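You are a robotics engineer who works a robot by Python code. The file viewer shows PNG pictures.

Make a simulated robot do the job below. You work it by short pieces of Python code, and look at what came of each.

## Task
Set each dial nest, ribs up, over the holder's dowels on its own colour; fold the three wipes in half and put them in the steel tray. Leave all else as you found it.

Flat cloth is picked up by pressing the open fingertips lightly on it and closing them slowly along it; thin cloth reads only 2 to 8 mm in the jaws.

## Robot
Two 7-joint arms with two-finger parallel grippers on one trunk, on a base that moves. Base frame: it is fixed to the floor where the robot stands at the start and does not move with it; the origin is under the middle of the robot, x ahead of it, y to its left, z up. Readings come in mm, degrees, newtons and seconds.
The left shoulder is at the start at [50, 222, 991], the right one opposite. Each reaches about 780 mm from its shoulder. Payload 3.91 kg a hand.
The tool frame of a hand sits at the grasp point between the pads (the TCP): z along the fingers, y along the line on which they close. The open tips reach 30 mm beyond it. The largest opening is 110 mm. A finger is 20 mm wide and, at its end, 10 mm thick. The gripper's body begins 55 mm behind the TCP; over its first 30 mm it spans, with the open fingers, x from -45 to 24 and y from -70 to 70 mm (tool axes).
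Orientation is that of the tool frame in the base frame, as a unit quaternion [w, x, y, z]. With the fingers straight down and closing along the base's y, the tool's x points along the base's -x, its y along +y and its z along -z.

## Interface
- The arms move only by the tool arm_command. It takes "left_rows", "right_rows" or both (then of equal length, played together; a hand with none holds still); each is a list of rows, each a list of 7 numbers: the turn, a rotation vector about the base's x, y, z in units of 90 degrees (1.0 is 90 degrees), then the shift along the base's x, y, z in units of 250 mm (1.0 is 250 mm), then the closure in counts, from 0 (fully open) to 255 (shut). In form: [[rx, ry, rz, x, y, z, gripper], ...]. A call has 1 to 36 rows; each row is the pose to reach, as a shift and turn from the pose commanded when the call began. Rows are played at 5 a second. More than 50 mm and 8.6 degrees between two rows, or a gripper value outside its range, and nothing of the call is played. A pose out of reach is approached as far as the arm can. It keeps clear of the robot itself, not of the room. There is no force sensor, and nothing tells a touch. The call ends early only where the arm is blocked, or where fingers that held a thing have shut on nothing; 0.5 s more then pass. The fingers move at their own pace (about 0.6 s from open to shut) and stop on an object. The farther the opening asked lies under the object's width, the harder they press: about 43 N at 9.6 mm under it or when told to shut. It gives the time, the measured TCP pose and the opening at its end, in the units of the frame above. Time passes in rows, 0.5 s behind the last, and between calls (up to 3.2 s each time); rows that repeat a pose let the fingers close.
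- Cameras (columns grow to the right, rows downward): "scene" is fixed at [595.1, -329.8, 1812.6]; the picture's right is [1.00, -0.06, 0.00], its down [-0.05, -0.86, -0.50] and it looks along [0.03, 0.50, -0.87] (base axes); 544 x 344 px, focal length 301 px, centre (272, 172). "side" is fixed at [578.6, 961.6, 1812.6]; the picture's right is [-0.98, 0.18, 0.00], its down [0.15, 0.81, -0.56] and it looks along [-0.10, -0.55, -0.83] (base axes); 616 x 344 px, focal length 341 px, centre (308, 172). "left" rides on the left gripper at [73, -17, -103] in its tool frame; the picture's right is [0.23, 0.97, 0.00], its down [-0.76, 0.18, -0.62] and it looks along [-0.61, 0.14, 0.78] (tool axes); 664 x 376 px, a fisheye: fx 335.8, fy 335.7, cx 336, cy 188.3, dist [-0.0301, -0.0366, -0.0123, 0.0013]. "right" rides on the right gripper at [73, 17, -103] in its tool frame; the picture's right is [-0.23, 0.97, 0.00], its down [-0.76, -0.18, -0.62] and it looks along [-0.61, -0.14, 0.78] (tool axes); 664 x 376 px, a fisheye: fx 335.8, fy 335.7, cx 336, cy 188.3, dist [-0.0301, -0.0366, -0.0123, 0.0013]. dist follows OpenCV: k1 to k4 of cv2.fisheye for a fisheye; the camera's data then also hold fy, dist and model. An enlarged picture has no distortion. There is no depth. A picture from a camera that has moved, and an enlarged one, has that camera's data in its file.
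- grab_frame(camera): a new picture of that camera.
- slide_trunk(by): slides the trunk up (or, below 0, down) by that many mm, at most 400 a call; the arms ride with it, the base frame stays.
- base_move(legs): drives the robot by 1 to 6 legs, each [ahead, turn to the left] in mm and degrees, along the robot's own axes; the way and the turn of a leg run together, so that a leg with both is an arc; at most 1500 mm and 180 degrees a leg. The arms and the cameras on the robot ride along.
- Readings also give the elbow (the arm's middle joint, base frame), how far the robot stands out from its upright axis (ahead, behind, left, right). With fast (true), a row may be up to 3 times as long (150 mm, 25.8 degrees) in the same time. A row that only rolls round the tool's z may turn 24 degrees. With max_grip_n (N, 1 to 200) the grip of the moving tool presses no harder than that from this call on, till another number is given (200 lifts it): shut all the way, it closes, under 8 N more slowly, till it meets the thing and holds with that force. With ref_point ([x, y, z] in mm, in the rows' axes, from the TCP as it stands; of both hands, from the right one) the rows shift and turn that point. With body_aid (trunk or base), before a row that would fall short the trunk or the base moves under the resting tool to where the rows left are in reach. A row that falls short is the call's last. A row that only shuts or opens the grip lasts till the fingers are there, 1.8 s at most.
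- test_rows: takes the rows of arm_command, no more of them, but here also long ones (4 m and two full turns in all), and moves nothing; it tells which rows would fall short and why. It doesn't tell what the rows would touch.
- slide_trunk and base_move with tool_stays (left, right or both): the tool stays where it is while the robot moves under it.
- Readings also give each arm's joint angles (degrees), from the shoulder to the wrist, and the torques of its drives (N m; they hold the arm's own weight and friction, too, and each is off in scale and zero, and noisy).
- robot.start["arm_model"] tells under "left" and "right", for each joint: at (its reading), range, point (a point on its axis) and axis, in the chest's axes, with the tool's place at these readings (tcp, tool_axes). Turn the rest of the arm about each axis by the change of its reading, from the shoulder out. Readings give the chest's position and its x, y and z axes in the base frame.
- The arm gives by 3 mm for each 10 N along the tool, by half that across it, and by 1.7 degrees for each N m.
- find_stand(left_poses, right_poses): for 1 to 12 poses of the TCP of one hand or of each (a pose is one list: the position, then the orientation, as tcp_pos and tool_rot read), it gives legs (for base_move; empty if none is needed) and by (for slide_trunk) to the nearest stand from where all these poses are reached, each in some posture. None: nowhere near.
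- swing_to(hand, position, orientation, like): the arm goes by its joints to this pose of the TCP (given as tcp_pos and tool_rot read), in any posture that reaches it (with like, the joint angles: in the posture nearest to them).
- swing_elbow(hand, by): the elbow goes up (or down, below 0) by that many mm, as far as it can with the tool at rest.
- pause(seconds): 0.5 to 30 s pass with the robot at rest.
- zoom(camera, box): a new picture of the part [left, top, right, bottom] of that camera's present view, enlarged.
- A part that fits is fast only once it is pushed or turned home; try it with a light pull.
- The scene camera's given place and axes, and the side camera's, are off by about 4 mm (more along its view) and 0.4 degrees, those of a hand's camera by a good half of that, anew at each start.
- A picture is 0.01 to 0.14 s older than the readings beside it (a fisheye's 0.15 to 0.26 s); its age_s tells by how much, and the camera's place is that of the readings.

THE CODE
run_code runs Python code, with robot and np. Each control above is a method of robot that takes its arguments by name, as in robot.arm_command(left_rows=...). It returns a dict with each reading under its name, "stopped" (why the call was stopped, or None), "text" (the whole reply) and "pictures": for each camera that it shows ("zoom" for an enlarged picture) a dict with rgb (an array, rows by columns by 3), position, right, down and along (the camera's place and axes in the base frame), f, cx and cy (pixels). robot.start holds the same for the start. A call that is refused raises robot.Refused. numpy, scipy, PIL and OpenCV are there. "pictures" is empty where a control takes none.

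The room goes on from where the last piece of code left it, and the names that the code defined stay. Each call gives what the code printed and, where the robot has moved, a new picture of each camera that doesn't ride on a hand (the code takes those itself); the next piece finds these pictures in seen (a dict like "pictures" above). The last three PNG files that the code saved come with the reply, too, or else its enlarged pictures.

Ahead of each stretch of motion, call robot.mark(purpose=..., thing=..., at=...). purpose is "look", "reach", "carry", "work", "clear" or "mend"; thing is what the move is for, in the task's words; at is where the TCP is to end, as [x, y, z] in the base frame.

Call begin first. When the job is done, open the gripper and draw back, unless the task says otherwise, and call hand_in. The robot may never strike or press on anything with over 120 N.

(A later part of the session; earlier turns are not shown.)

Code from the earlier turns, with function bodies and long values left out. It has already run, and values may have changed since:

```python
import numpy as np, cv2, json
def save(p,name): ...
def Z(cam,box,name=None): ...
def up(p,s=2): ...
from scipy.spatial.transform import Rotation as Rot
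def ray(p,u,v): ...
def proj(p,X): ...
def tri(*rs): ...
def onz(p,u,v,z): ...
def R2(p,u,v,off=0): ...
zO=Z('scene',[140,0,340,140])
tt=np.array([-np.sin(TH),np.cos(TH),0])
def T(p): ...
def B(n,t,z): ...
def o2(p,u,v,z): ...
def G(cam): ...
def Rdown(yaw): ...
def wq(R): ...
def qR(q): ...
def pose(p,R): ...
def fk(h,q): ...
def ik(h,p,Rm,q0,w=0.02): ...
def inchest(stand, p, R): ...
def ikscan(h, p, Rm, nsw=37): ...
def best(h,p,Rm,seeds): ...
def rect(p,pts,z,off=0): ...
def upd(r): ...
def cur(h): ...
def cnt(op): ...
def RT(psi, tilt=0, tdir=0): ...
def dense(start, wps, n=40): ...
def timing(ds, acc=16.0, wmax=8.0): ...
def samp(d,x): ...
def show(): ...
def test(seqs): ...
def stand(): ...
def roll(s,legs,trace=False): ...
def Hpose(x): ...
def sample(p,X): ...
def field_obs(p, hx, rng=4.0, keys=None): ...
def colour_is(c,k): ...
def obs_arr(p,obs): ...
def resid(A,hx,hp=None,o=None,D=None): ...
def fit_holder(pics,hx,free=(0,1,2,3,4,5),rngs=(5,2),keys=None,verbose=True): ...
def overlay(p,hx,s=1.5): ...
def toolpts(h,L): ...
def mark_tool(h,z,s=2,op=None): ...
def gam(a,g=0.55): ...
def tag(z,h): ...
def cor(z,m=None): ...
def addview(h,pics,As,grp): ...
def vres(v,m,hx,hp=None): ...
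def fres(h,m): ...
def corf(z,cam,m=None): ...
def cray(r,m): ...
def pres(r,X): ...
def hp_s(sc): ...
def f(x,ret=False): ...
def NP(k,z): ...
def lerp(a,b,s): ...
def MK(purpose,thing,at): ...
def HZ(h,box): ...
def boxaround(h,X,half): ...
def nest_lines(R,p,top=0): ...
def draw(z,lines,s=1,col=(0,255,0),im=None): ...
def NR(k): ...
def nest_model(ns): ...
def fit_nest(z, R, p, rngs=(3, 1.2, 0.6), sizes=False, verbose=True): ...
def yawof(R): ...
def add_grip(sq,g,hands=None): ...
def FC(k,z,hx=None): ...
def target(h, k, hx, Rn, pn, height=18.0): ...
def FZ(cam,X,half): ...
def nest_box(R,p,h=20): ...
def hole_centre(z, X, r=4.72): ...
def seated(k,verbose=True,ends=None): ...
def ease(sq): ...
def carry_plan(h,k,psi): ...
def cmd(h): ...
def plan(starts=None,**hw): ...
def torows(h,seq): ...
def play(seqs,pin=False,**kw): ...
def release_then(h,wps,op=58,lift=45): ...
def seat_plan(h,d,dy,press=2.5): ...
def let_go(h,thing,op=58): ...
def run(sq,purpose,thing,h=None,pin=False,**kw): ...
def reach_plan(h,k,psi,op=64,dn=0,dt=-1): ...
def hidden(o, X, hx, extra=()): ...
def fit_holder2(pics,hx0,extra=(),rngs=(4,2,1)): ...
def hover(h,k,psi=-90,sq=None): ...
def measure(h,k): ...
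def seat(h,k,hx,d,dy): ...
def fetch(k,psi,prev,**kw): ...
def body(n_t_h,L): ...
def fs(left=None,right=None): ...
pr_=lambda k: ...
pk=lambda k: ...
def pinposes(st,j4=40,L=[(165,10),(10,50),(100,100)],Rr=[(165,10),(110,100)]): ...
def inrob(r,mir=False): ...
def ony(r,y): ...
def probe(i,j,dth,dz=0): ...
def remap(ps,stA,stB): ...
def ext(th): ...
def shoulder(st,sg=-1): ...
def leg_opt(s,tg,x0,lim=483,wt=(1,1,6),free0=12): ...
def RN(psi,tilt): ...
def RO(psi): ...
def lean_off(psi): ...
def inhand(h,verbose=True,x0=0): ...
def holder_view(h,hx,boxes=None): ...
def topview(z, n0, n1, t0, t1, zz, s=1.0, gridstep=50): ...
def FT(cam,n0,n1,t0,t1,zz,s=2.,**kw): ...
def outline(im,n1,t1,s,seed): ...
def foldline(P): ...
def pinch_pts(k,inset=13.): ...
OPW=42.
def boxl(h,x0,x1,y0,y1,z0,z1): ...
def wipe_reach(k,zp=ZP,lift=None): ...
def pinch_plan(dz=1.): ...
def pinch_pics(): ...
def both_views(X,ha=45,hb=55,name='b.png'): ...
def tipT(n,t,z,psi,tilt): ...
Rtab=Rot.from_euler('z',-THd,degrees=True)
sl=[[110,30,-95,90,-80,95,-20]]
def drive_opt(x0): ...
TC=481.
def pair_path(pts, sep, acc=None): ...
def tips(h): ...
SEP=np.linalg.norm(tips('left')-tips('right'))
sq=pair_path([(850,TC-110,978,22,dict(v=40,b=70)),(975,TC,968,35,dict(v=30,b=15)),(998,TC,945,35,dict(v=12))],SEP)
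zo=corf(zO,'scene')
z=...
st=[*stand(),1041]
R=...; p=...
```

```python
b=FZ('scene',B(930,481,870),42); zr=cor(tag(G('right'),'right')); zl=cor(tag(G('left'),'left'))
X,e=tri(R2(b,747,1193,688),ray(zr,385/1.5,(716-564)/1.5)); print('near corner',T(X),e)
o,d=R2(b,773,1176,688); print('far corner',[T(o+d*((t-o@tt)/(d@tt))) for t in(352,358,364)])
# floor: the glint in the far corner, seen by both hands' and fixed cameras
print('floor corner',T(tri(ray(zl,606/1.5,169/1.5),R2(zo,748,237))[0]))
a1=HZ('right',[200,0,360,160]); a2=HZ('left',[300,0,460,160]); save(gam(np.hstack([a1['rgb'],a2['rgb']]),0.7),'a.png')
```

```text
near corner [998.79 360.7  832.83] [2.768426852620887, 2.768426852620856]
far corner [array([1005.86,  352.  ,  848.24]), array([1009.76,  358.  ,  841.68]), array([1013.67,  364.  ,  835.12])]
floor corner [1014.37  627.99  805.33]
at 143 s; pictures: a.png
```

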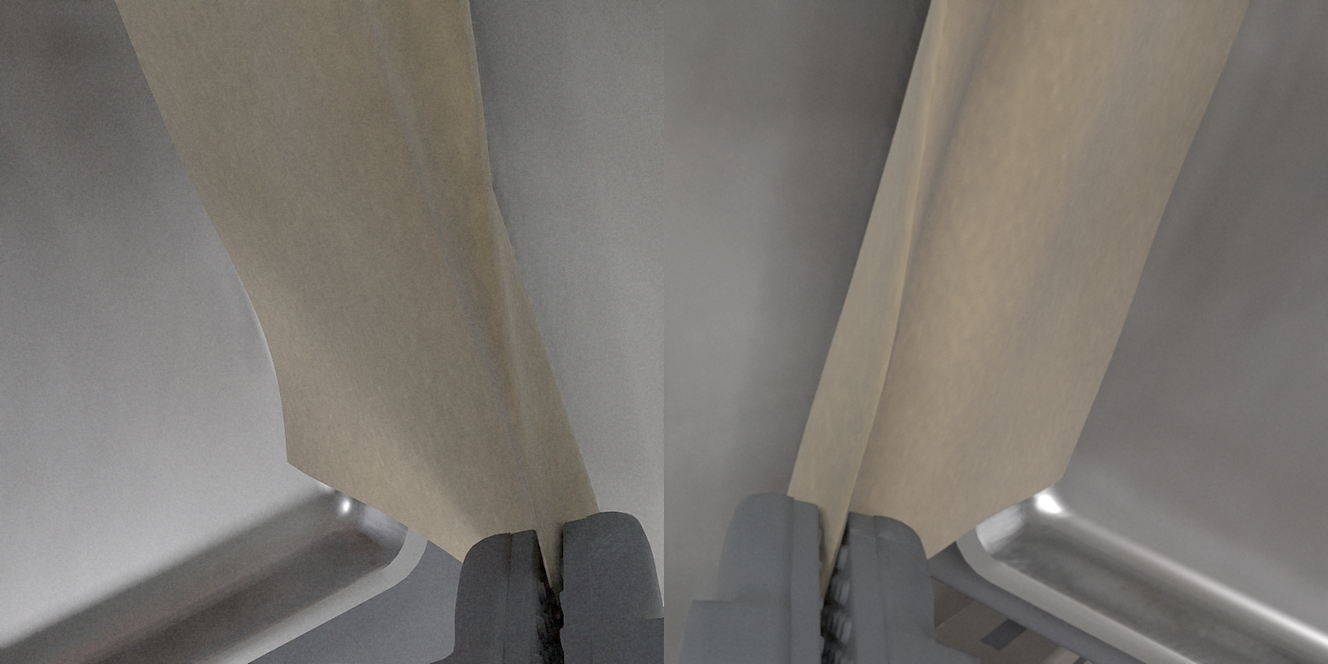

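```python
def lay_pts(dz=0,dn=0,nend=866):
    return [(996+dn,TC,931+dz,35,dict(v=12,b=8)),(962+dn,TC,904+dz,35,dict(v=16,b=15)),(915+dn,TC,862+dz,35,dict(v=18,b=15)),(nend+dn,TC,817+dz,35,dict(v=16))]
sq=ease(pair_path(lay_pts(),SEP)); print(len(sq['left']))
run(sq,'carry','tan wipe',pin=True); show(); print(T(tips('left')),T(tips('right')))
both_views(B(912,481,830),50,42)
save(np.vstack([up(G('left'),1.5),up(G('right'),1.5)]),'a.png')
```

```text
14
left T [848.39 593.89 841.2 ] psi 89.8 z [ 57.72  -0.25 -81.66] op 2.2 q [  92.   72. -101.  122. -126.   63.  -26.] elb [ 556.  813. 1041.]
right T [849.13 368.4  841.4 ] psi -90.0 z [ 57.22   0.36 -82.01] op 2.2 q [  90.    3.  -99.   92. -125.   80.    1.] elb [ 697.   86. 1041.]
stand [ 359.86  328.71 1042.  ] -3.7 t 146.5
[865.71 593.81 816.7 ] [866.3  368.51 816.8 ]
at 147 s; pictures: scene, side, b.png, a.png
```

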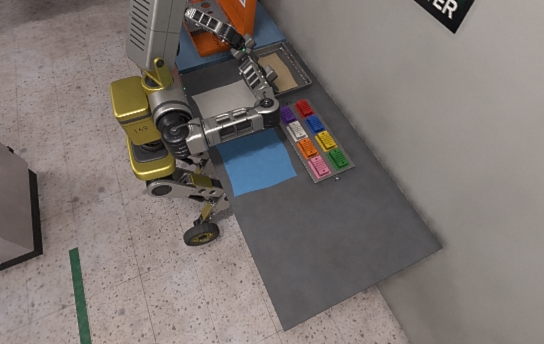

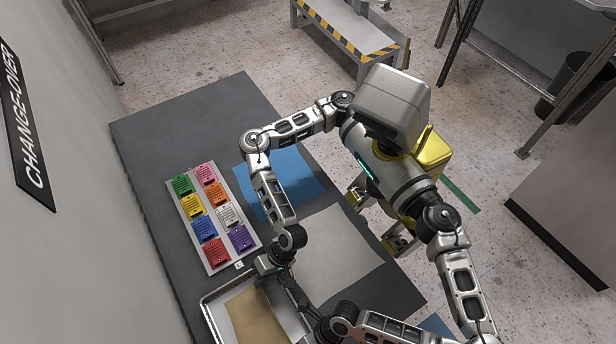

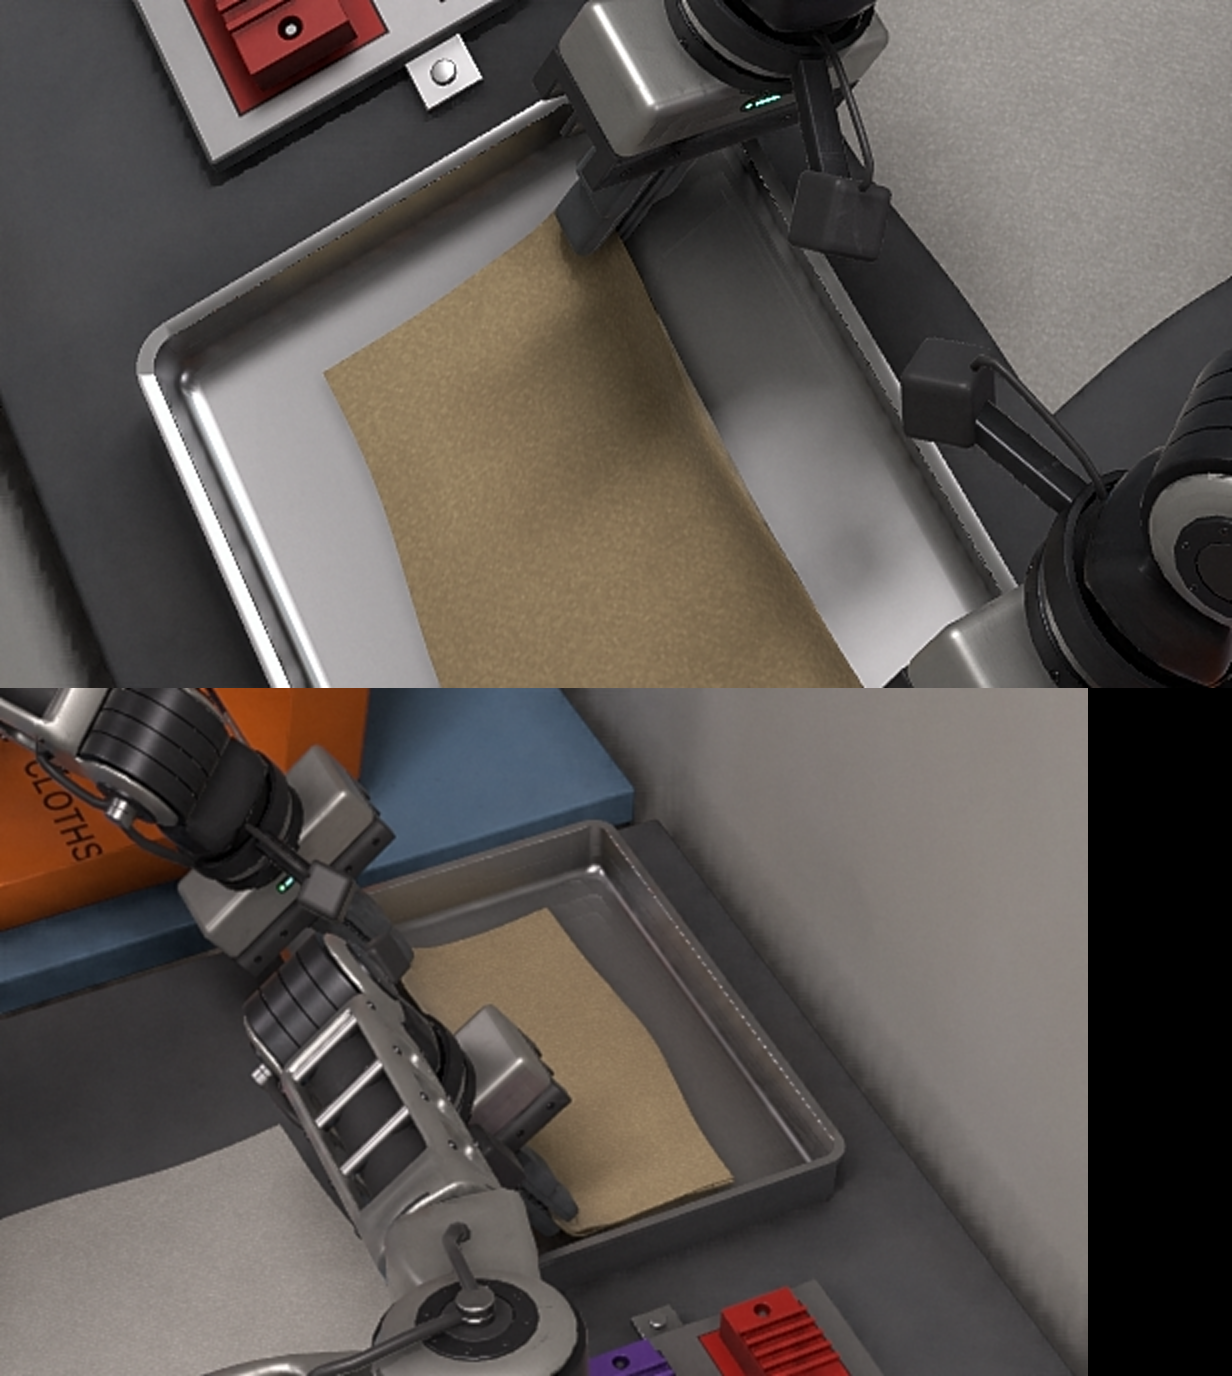

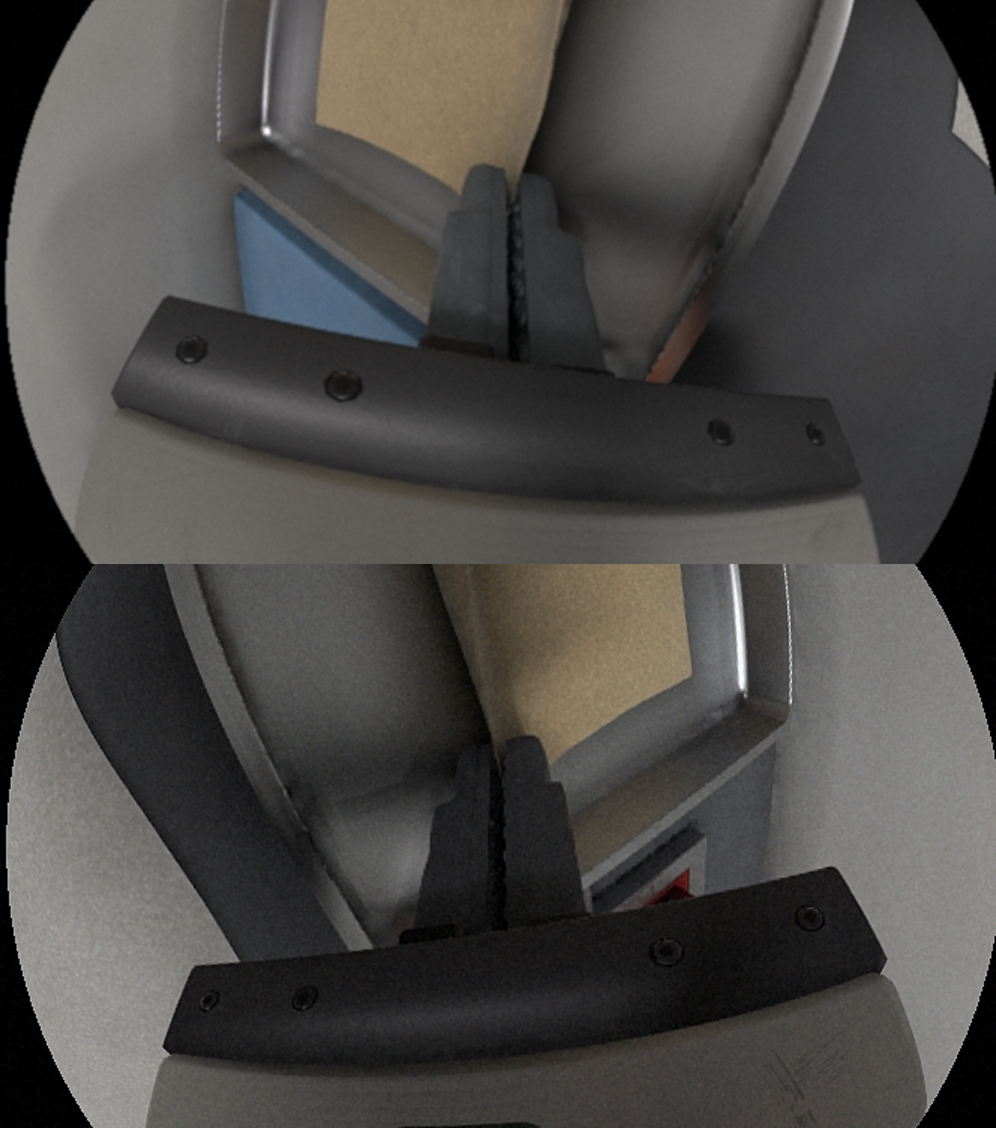

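```python
def drop_plan(nend,z0):
    first={h:(*cmd(h),16.) for h in('left','right')}
    W={'left':[],'right':[]}
    for n,z,tl,ex in((nend-17,z0+8,35,dict(v=10,b=6,g=16)),(nend-38,z0+62,28,dict(g=24))):
        for h,sg in(('left',1),('right',-1)):
            p,R=tipT(n,TC+sg*SEP/2,z,90*sg,tl); W[h].append(dict(p=p,R=R,**ex))
    rest=plan(starts=first,**W)
    return {h:[first[h]]+rest[h] for h in first}
sq=drop_plan(866,817); print(len(sq['left']))
run(sq,'clear','tan wipe',pin=True); show()
both_views(B(912,481,830),50,42)
save(np.vstack([up(G('left'),1.5),up(G('right'),1.5)]),'a.png')
```

```text
7
left T [813.87 593.85 905.7 ] psi 89.8 z [ 47.05  -0.21 -88.24] op 23.3 q [ 100.   74.  -94.  126. -108.   77.  -33.] elb [ 543.  819. 1058.]
right T [813.85 367.8  905.8 ] psi -90.0 z [ 46.84   0.17 -88.35] op 23.1 q [  96.    4.  -90.   96. -112.   89.   -1.] elb [ 695.   81. 1074.]
stand [ 359.86  328.71 1042.  ] -3.7 t 148.8
at 149 s; pictures: scene, side, b.png, a.png
```

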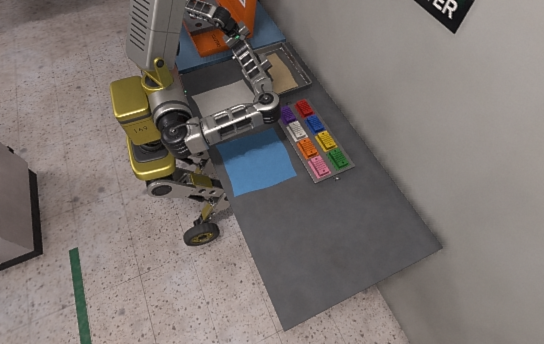

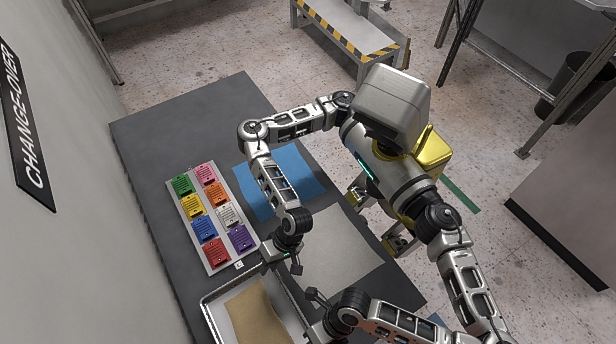

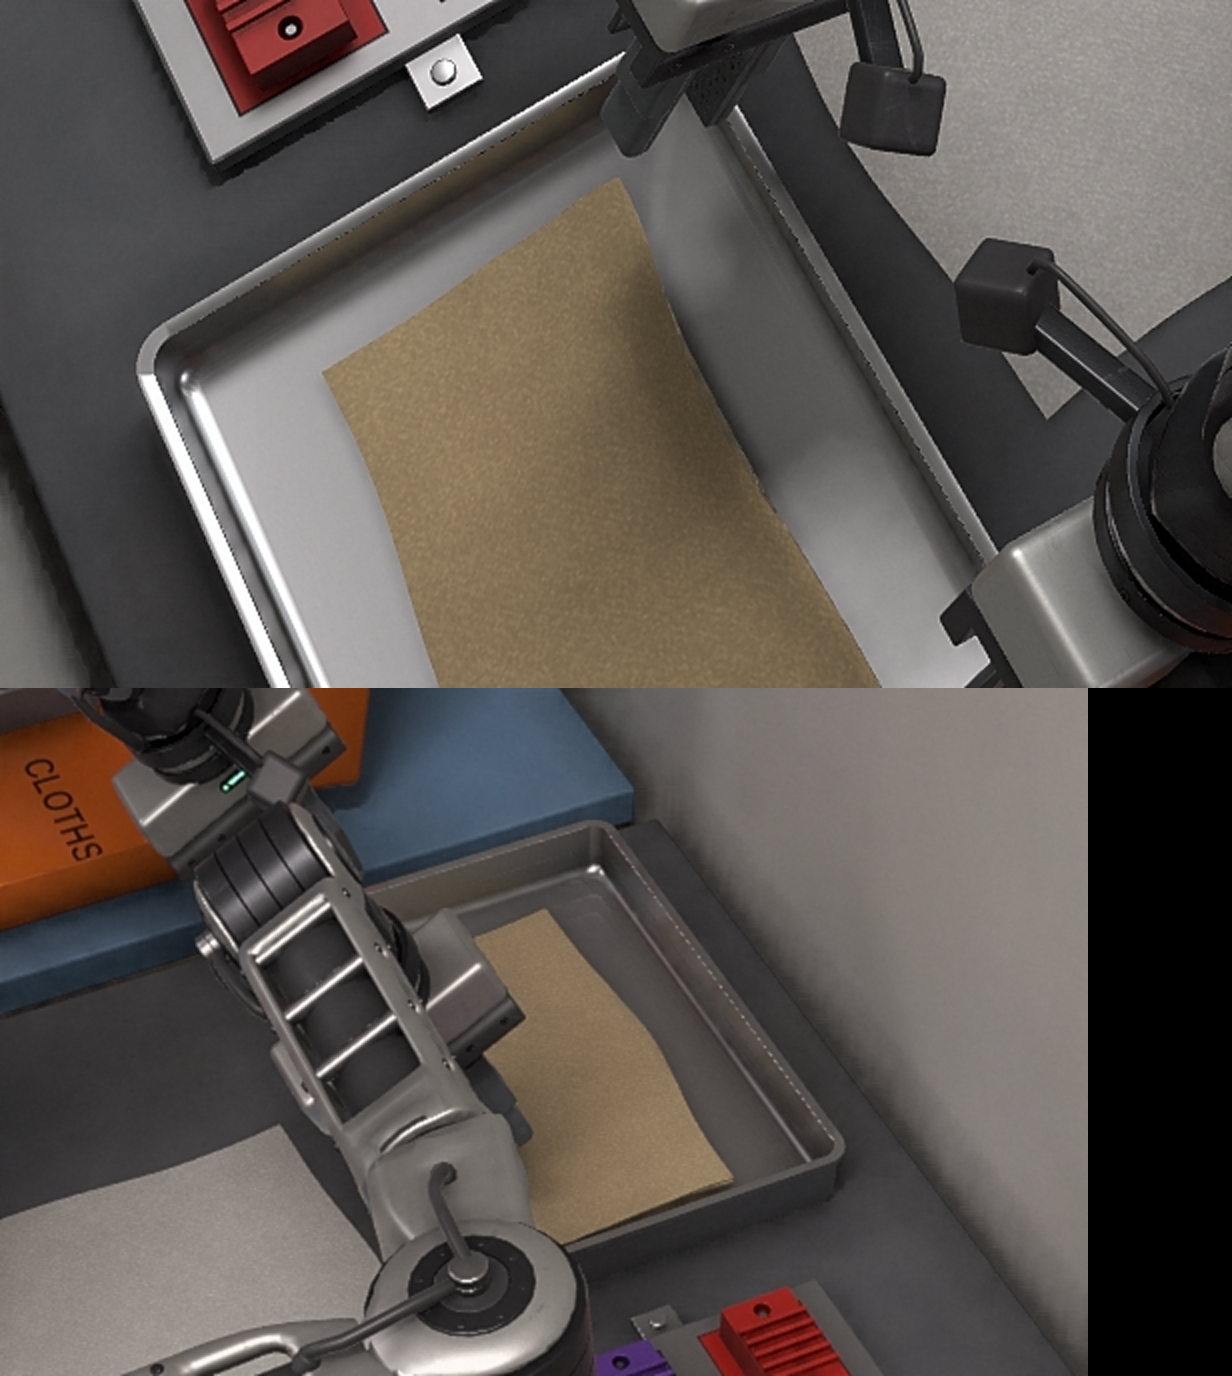

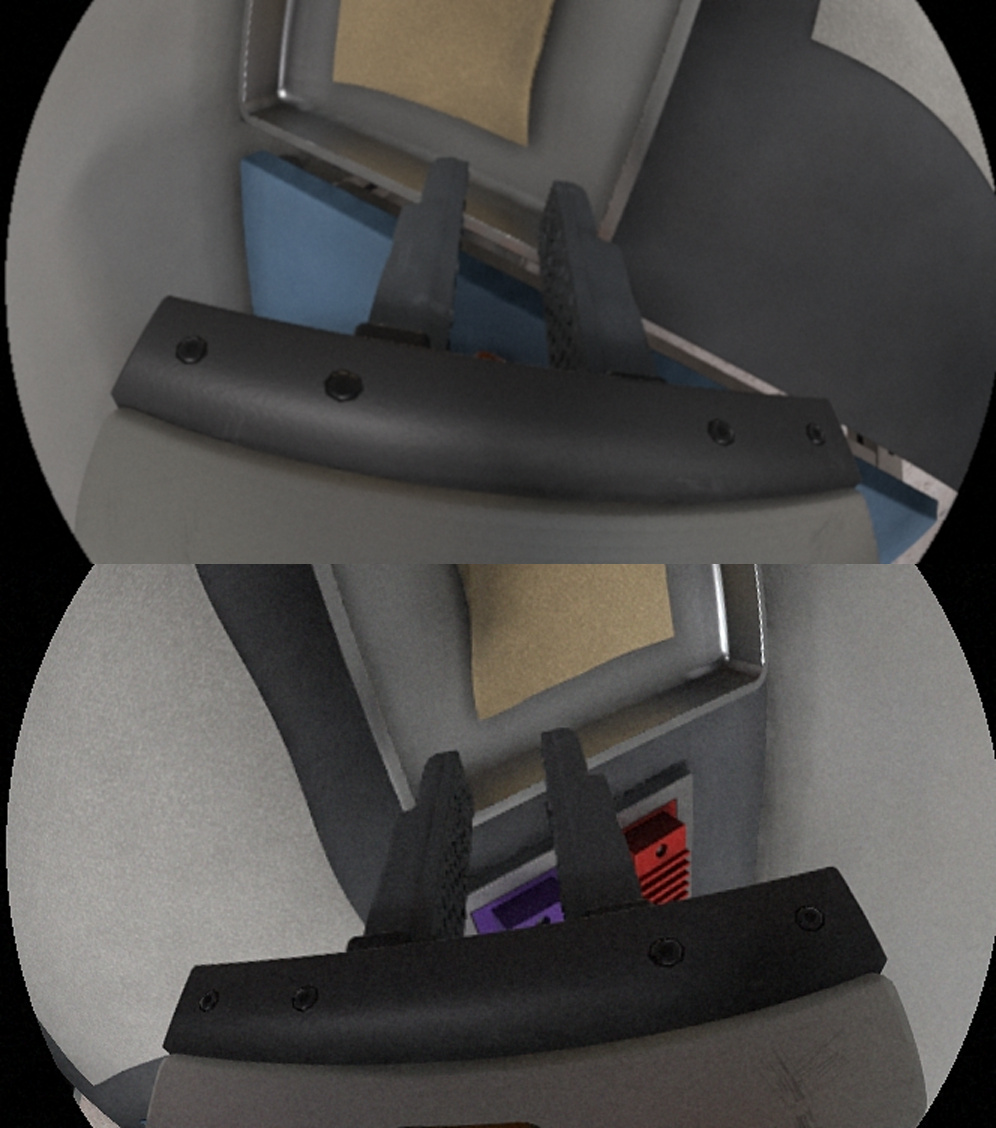

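```python
t1,_=FT('side',790,1035,310,650,807,2); t2,_=FT('scene',790,1035,310,650,807,2)
save(np.hstack([t1,t2]),'a.png')
zz=FZ('scene',B(930,356,807),17); save(gam(up(zz),0.8),'b.png')
a_,b_,psi=pinch_pts('blue'); print(a_,b_,psi)
def wipe_reach(k,zp=829.):
    a,b,psi=pinch_pts(k); W={}
    for h,q,ps in(('left',a,psi),('right',b,psi-180)):
        W[h]=[dict(p=B(*q,zp+70),R=RT(ps),g=OPW,b=40),dict(p=B(*q,zp+12),b=1),dict(p=B(*q,zp),v=7)]
    return plan(**W)
sq=wipe_reach('blue'); print(len(sq['left']),min(np.linalg.norm(a[0]-b[0]) for a,b in zip(sq['left'],sq['right']))); test(sq)
```

```text
[642.78 184.52] [630.22 -41.02] 86.8138611618709
16 225.32519928152024
every row is in reach
at 149 s; pictures: scene, side, a.png, b.png
```

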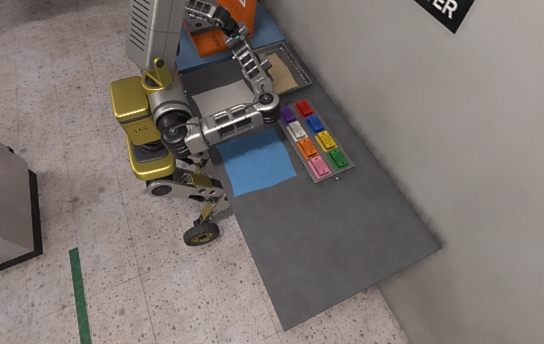

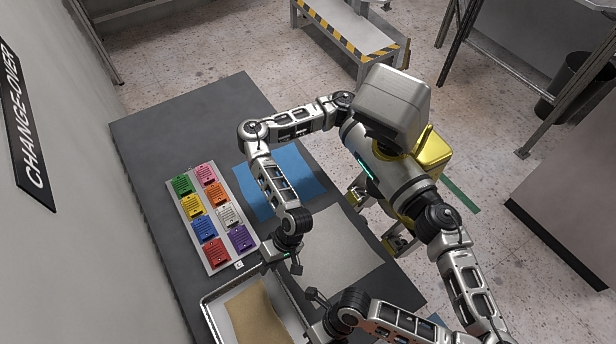

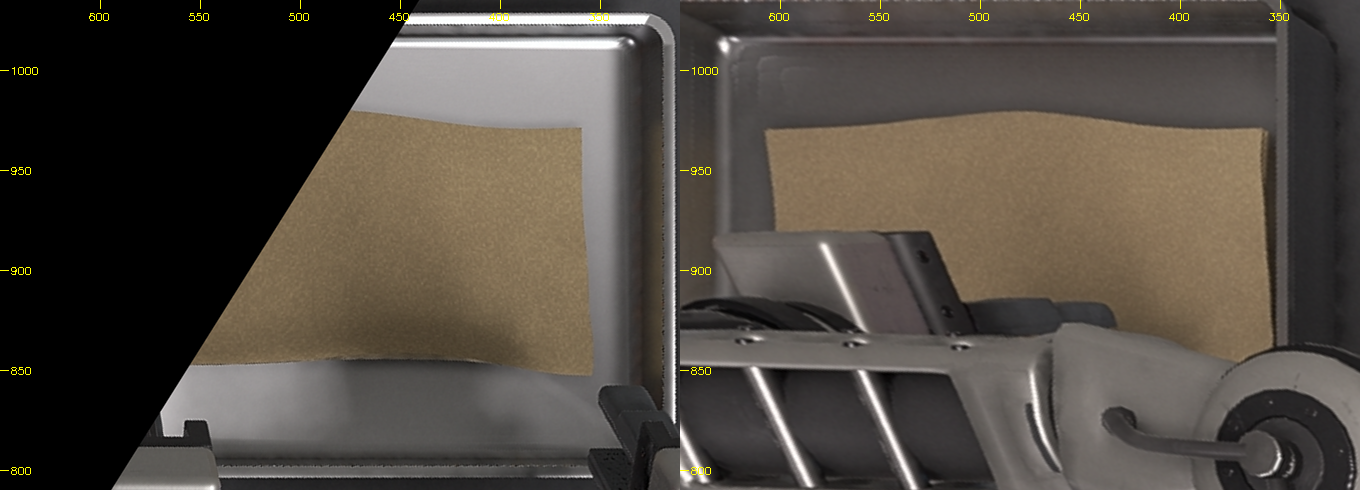

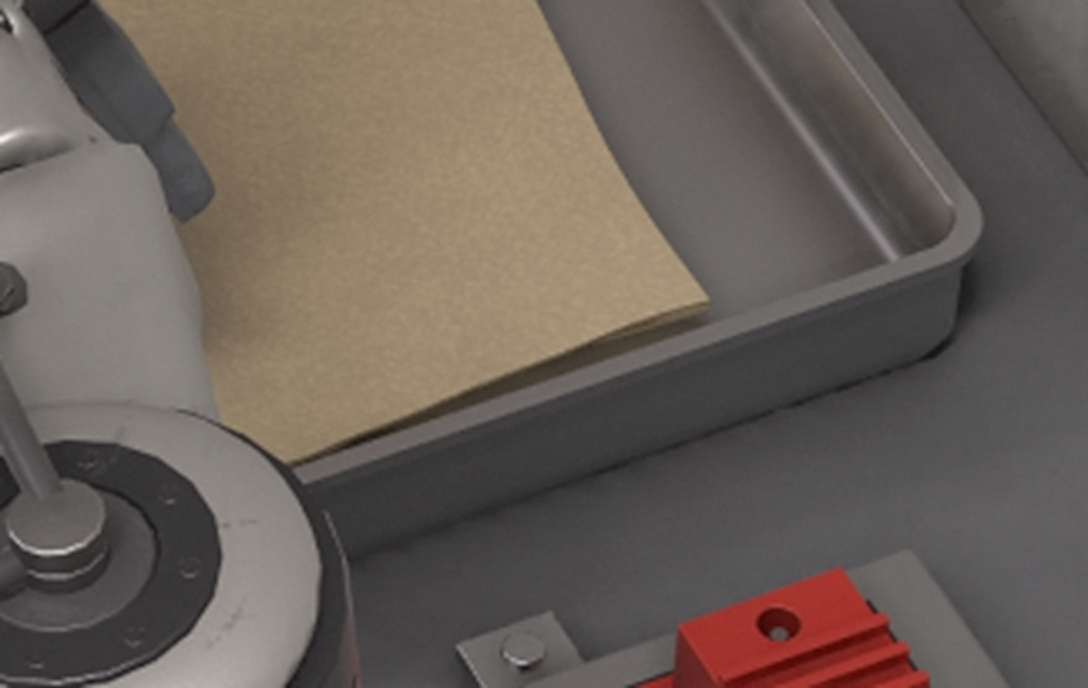

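```python
run(sq,'reach','blue wipe',pin=True); show()
zL_=up(G('left'),1); zR_=up(G('right'),1); save(np.hstack([zL_,zR_]),'c.png')
zl_,zr_=cur('left')[0][2],cur('right')[0][2]
assert 830.3<zl_<833.5 and 830.3<zr_<833.5
MK('work','blue wipe',cmd('left')[0]); r=play(pinch_plan(0.),pin=True); show()
pinch_pics()
```

```text
left T [642.54 184.14 831.6 ] psi 86.9 z [   0.51    0.32 -100.  ] op 40.3 q [ 93.  -9. -96.  96. -88.  83.  15.] elb [ 714.  461. 1055.]
right T [630.03 -41.4  831.9 ] psi -93.4 z [   0.28   -0.06 -100.  ] op 40.3 q [ 83.  92. -88. 133. -93.  86. -50.] elb [ 387. -198. 1042.]
stand [ 359.86  328.71 1042.5 ] -3.7 t 152.4
left T [643.47 183.77 831.7 ] psi 87.0 z [   0.38   -0.23 -100.  ] op 2.2 q [ 93.  -8. -96.  96. -88.  83.  15.] elb [ 714.  462. 1054.]
right T [630.53 -40.95 831.8 ] psi -93.2 z [   0.28   -0.06 -100.  ] op 2.2 q [ 83.  92. -88. 133. -93.  86. -50.] elb [ 390. -198. 1042.]
stand [ 359.86  328.71 1042.2 ] -3.7 t 155.6
at 156 s; pictures: scene, side, c.png, a.png
```

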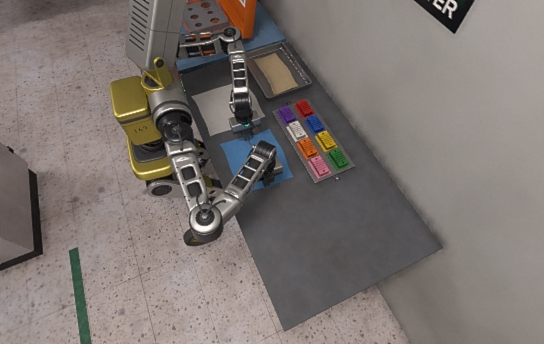

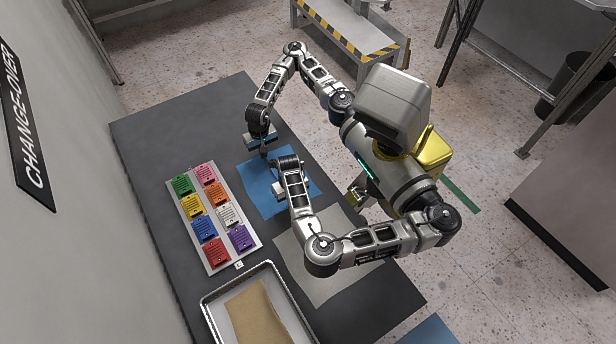

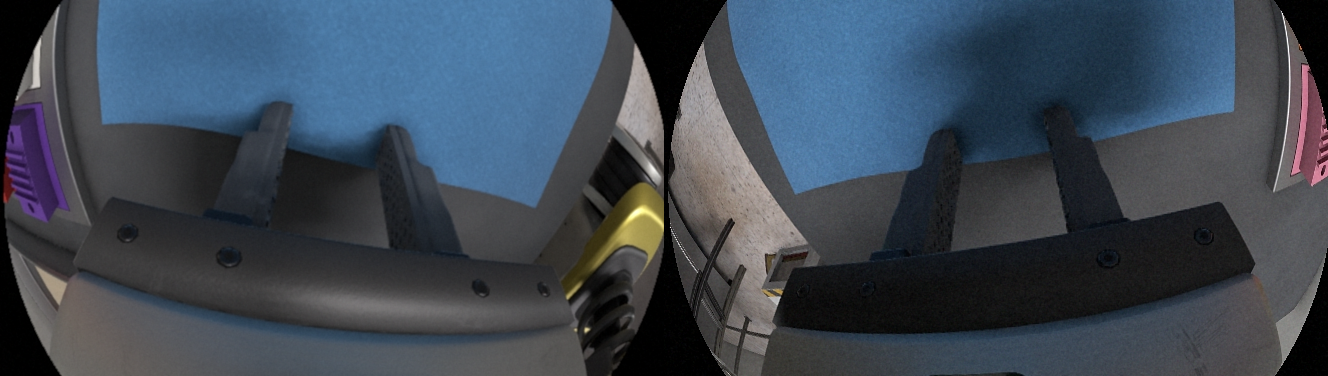

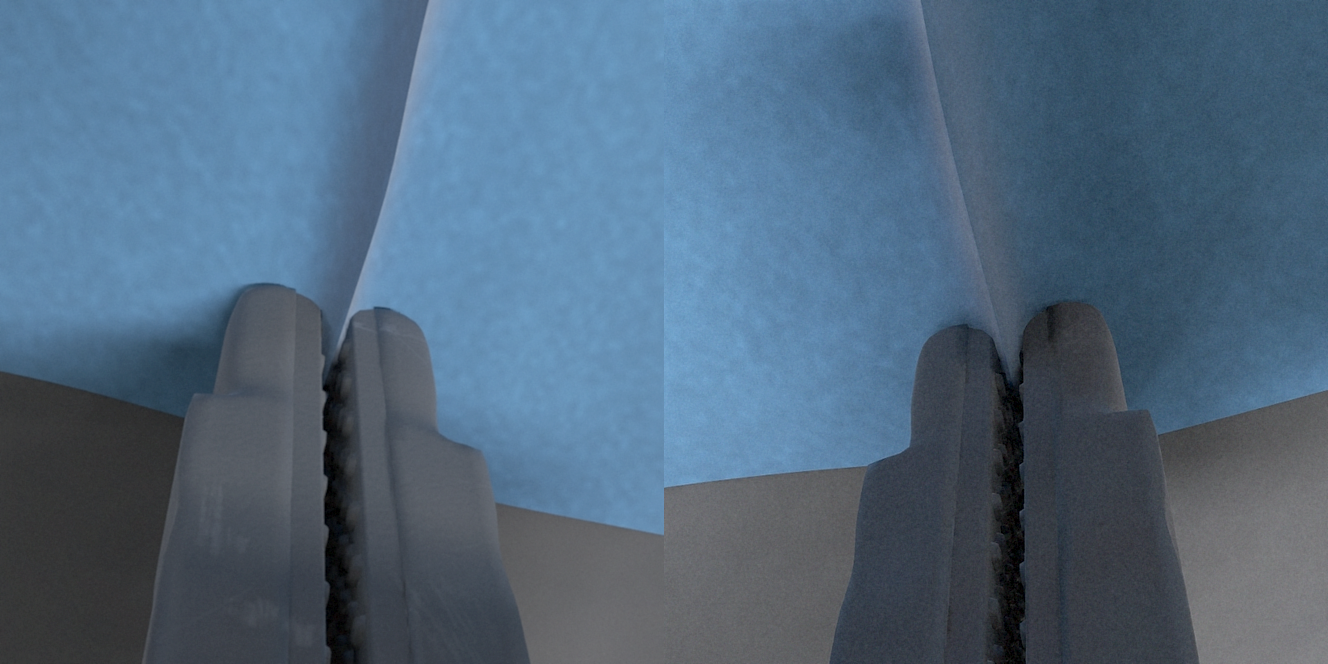

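```python
def lift_carry(mid,ztop=975):
    global SEP
    SEP=np.linalg.norm((cmd('left')[0]-cmd('right')[0])[:2]); W={}
    for h,sg in(('left',1),('right',-1)):
        p,R=cmd(h); W[h]=[dict(p=p+[0,0,30],v=12,b=1),dict(p=np.r_[p[:2],1012],v=26,b=45)]
        for n,t,z,tl,ex in mid+[(972,TC,970,35,dict(v=30,b=15)),(996,TC,948,35,dict(v=12))]:
            q,Rq=tipT(n,t+sg*SEP/2,z,90*sg,tl); W[h].append(dict(p=q,R=Rq,**ex))
    sq=plan(**W); d=[np.linalg.norm(a[0]-b[0]) for a,b in zip(sq['left'],sq['right'])]
    print(len(d),'sep',min(d),max(d)); return sq
sq=lift_carry([(830,TC-110,980,22,dict(v=40,b=70))])
run(sq,'carry','blue wipe',pin=True); show(); print(T(tips('left')),T(tips('right')))
both_views(B(930,481,870),50,42)
save(np.vstack([up(G('left'),1.5),up(G('right'),1.5)]),'a.png')
```

```text
27 sep 225.6637061760723 226.04328724451756
left T [978.85 594.05 972.4 ] psi 90.3 z [ 57.58   0.55 -81.75] op 2.2 q [  98.   52.  -86.   87. -108.   74.  -50.] elb [ 637.  755. 1071.]
right T [978.17 368.25 972.4 ] psi -90.1 z [ 57.37  -0.01 -81.9 ] op 2.2 q [ 100.   -8.  -90.   50. -110.   76.  -32.] elb [ 689.  144. 1096.]
stand [ 359.86  328.71 1042.5 ] -3.7 t 161.5
[996.12 594.21 947.87] [995.38 368.25 947.83]
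at 163 s; pictures: scene, side, b.png, a.png
```

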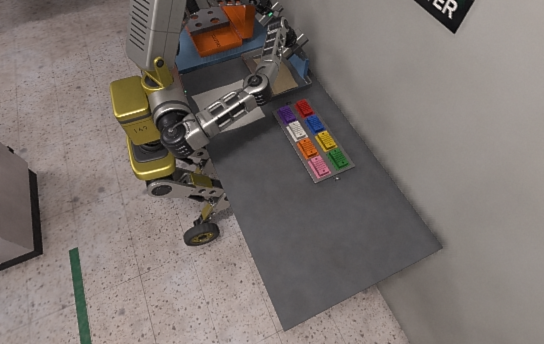

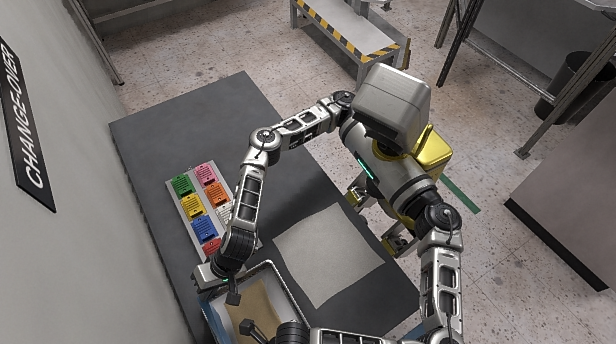

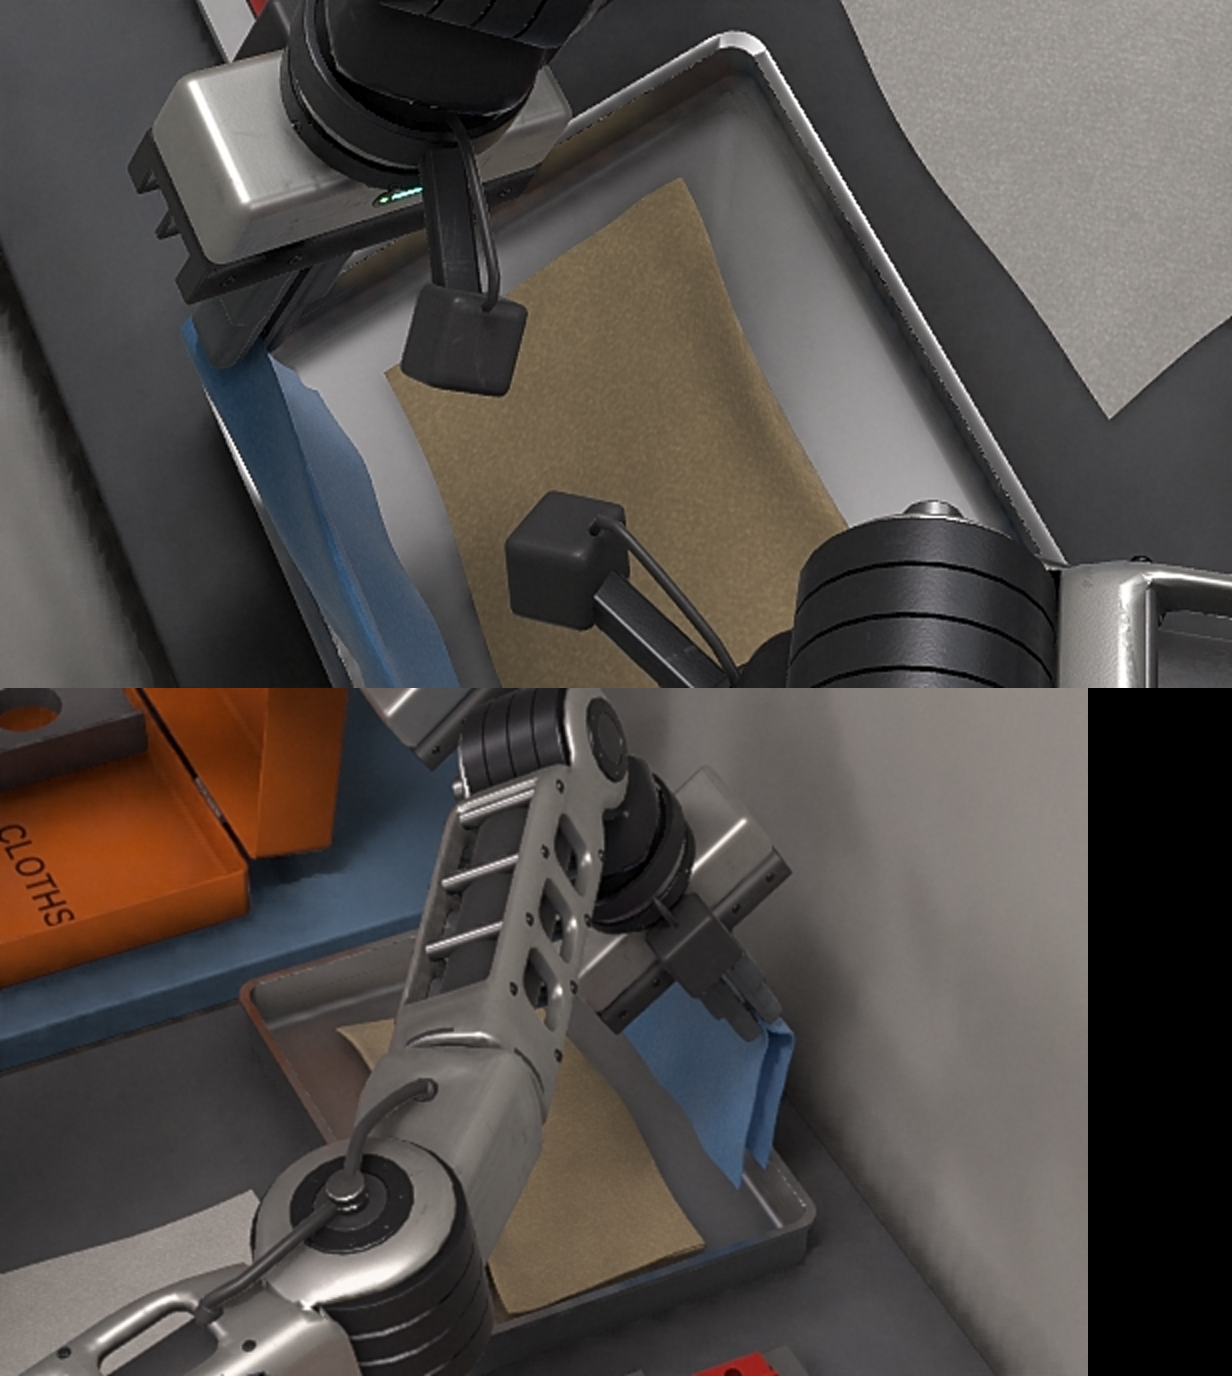

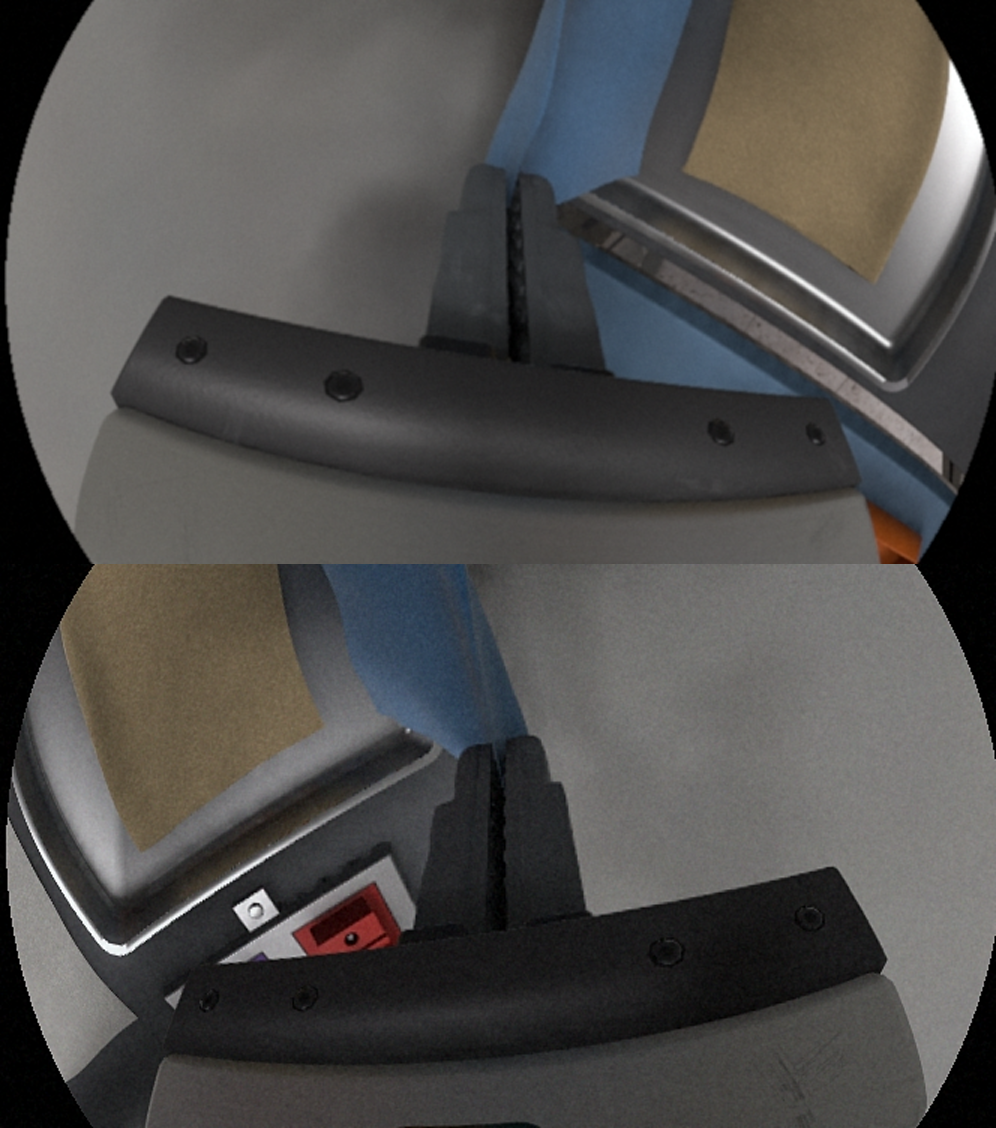

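```python
a=FZ('side',B(930,481,870),50); b=FZ('scene',B(930,481,870),42); zr=cor(tag(G('right'),'right')); zl=cor(tag(G('left'),'left'))
X,e=tri(R2(a,681,178),R2(b,508,1313,688),ray(zr,141/1.5,(850-564)/1.5)); print('fold corner R',T(X),e)
X,e=tri(R2(b,337,1027,688),ray(zl,874/1.5,284/1.5)); print('fold corner L',T(X),e)
X,e=tri(R2(a,386,372),R2(b,704,1245,688),ray(zr,323/1.5,(724-564)/1.5)); print('free corner R',T(X),e)
save(gam(up(FZ('scene',B(880,360,810),15)),0.8),'a.png')
```

```text
fold corner R [848.74 355.73 807.67] [1.2921136942919649, 1.4222648352700893, 2.0801195390056786]
fold corner L [850.27 603.12 813.16] [0.18318375463261577, 0.18318375463248307]
free corner R [972.05 360.07 804.6 ] [1.5020241390138045, 0.9982319365980444, 2.140864682057794]
at 163 s; pictures: a.png
```

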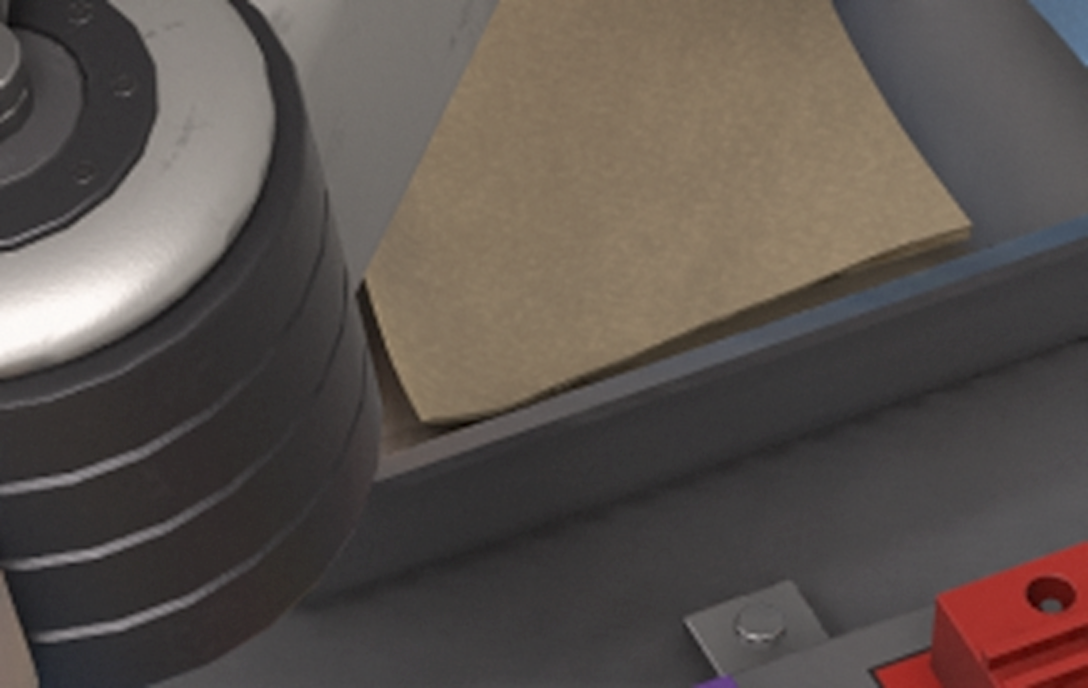

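```python
sq=ease(pair_path([(995,TC,932,35,dict(v=12,b=8)),(961,TC,905,35,dict(v=16,b=15)),(915,TC,865,35,dict(v=18,b=15)),(870,TC,825,35,dict(v=16))],SEP))
run(sq,'carry','blue wipe',pin=True); show(); print(T(tips('left')),T(tips('right')))
both_views(B(912,481,830),50,42)
save(np.vstack([up(G('left'),1.5),up(G('right'),1.5)]),'a.png')
```

```text
left T [853.39 594.29 849.7 ] psi 89.9 z [ 57.49  -0.12 -81.82] op 2.2 q [  84.   72.  -90.  121. -125.   66.  -29.] elb [ 557.  812. 1030.]
right T [853.09 368.35 849.7 ] psi -90.2 z [ 57.41  -0.04 -81.88] op 2.2 q [  92.    3.  -99.   91. -123.   79.    1.] elb [ 697.   88. 1051.]
stand [ 359.86  328.71 1042.5 ] -3.7 t 165.9
[870.63 594.25 825.15] [870.31 368.33 825.14]
at 166 s; pictures: scene, side, b.png, a.png
```

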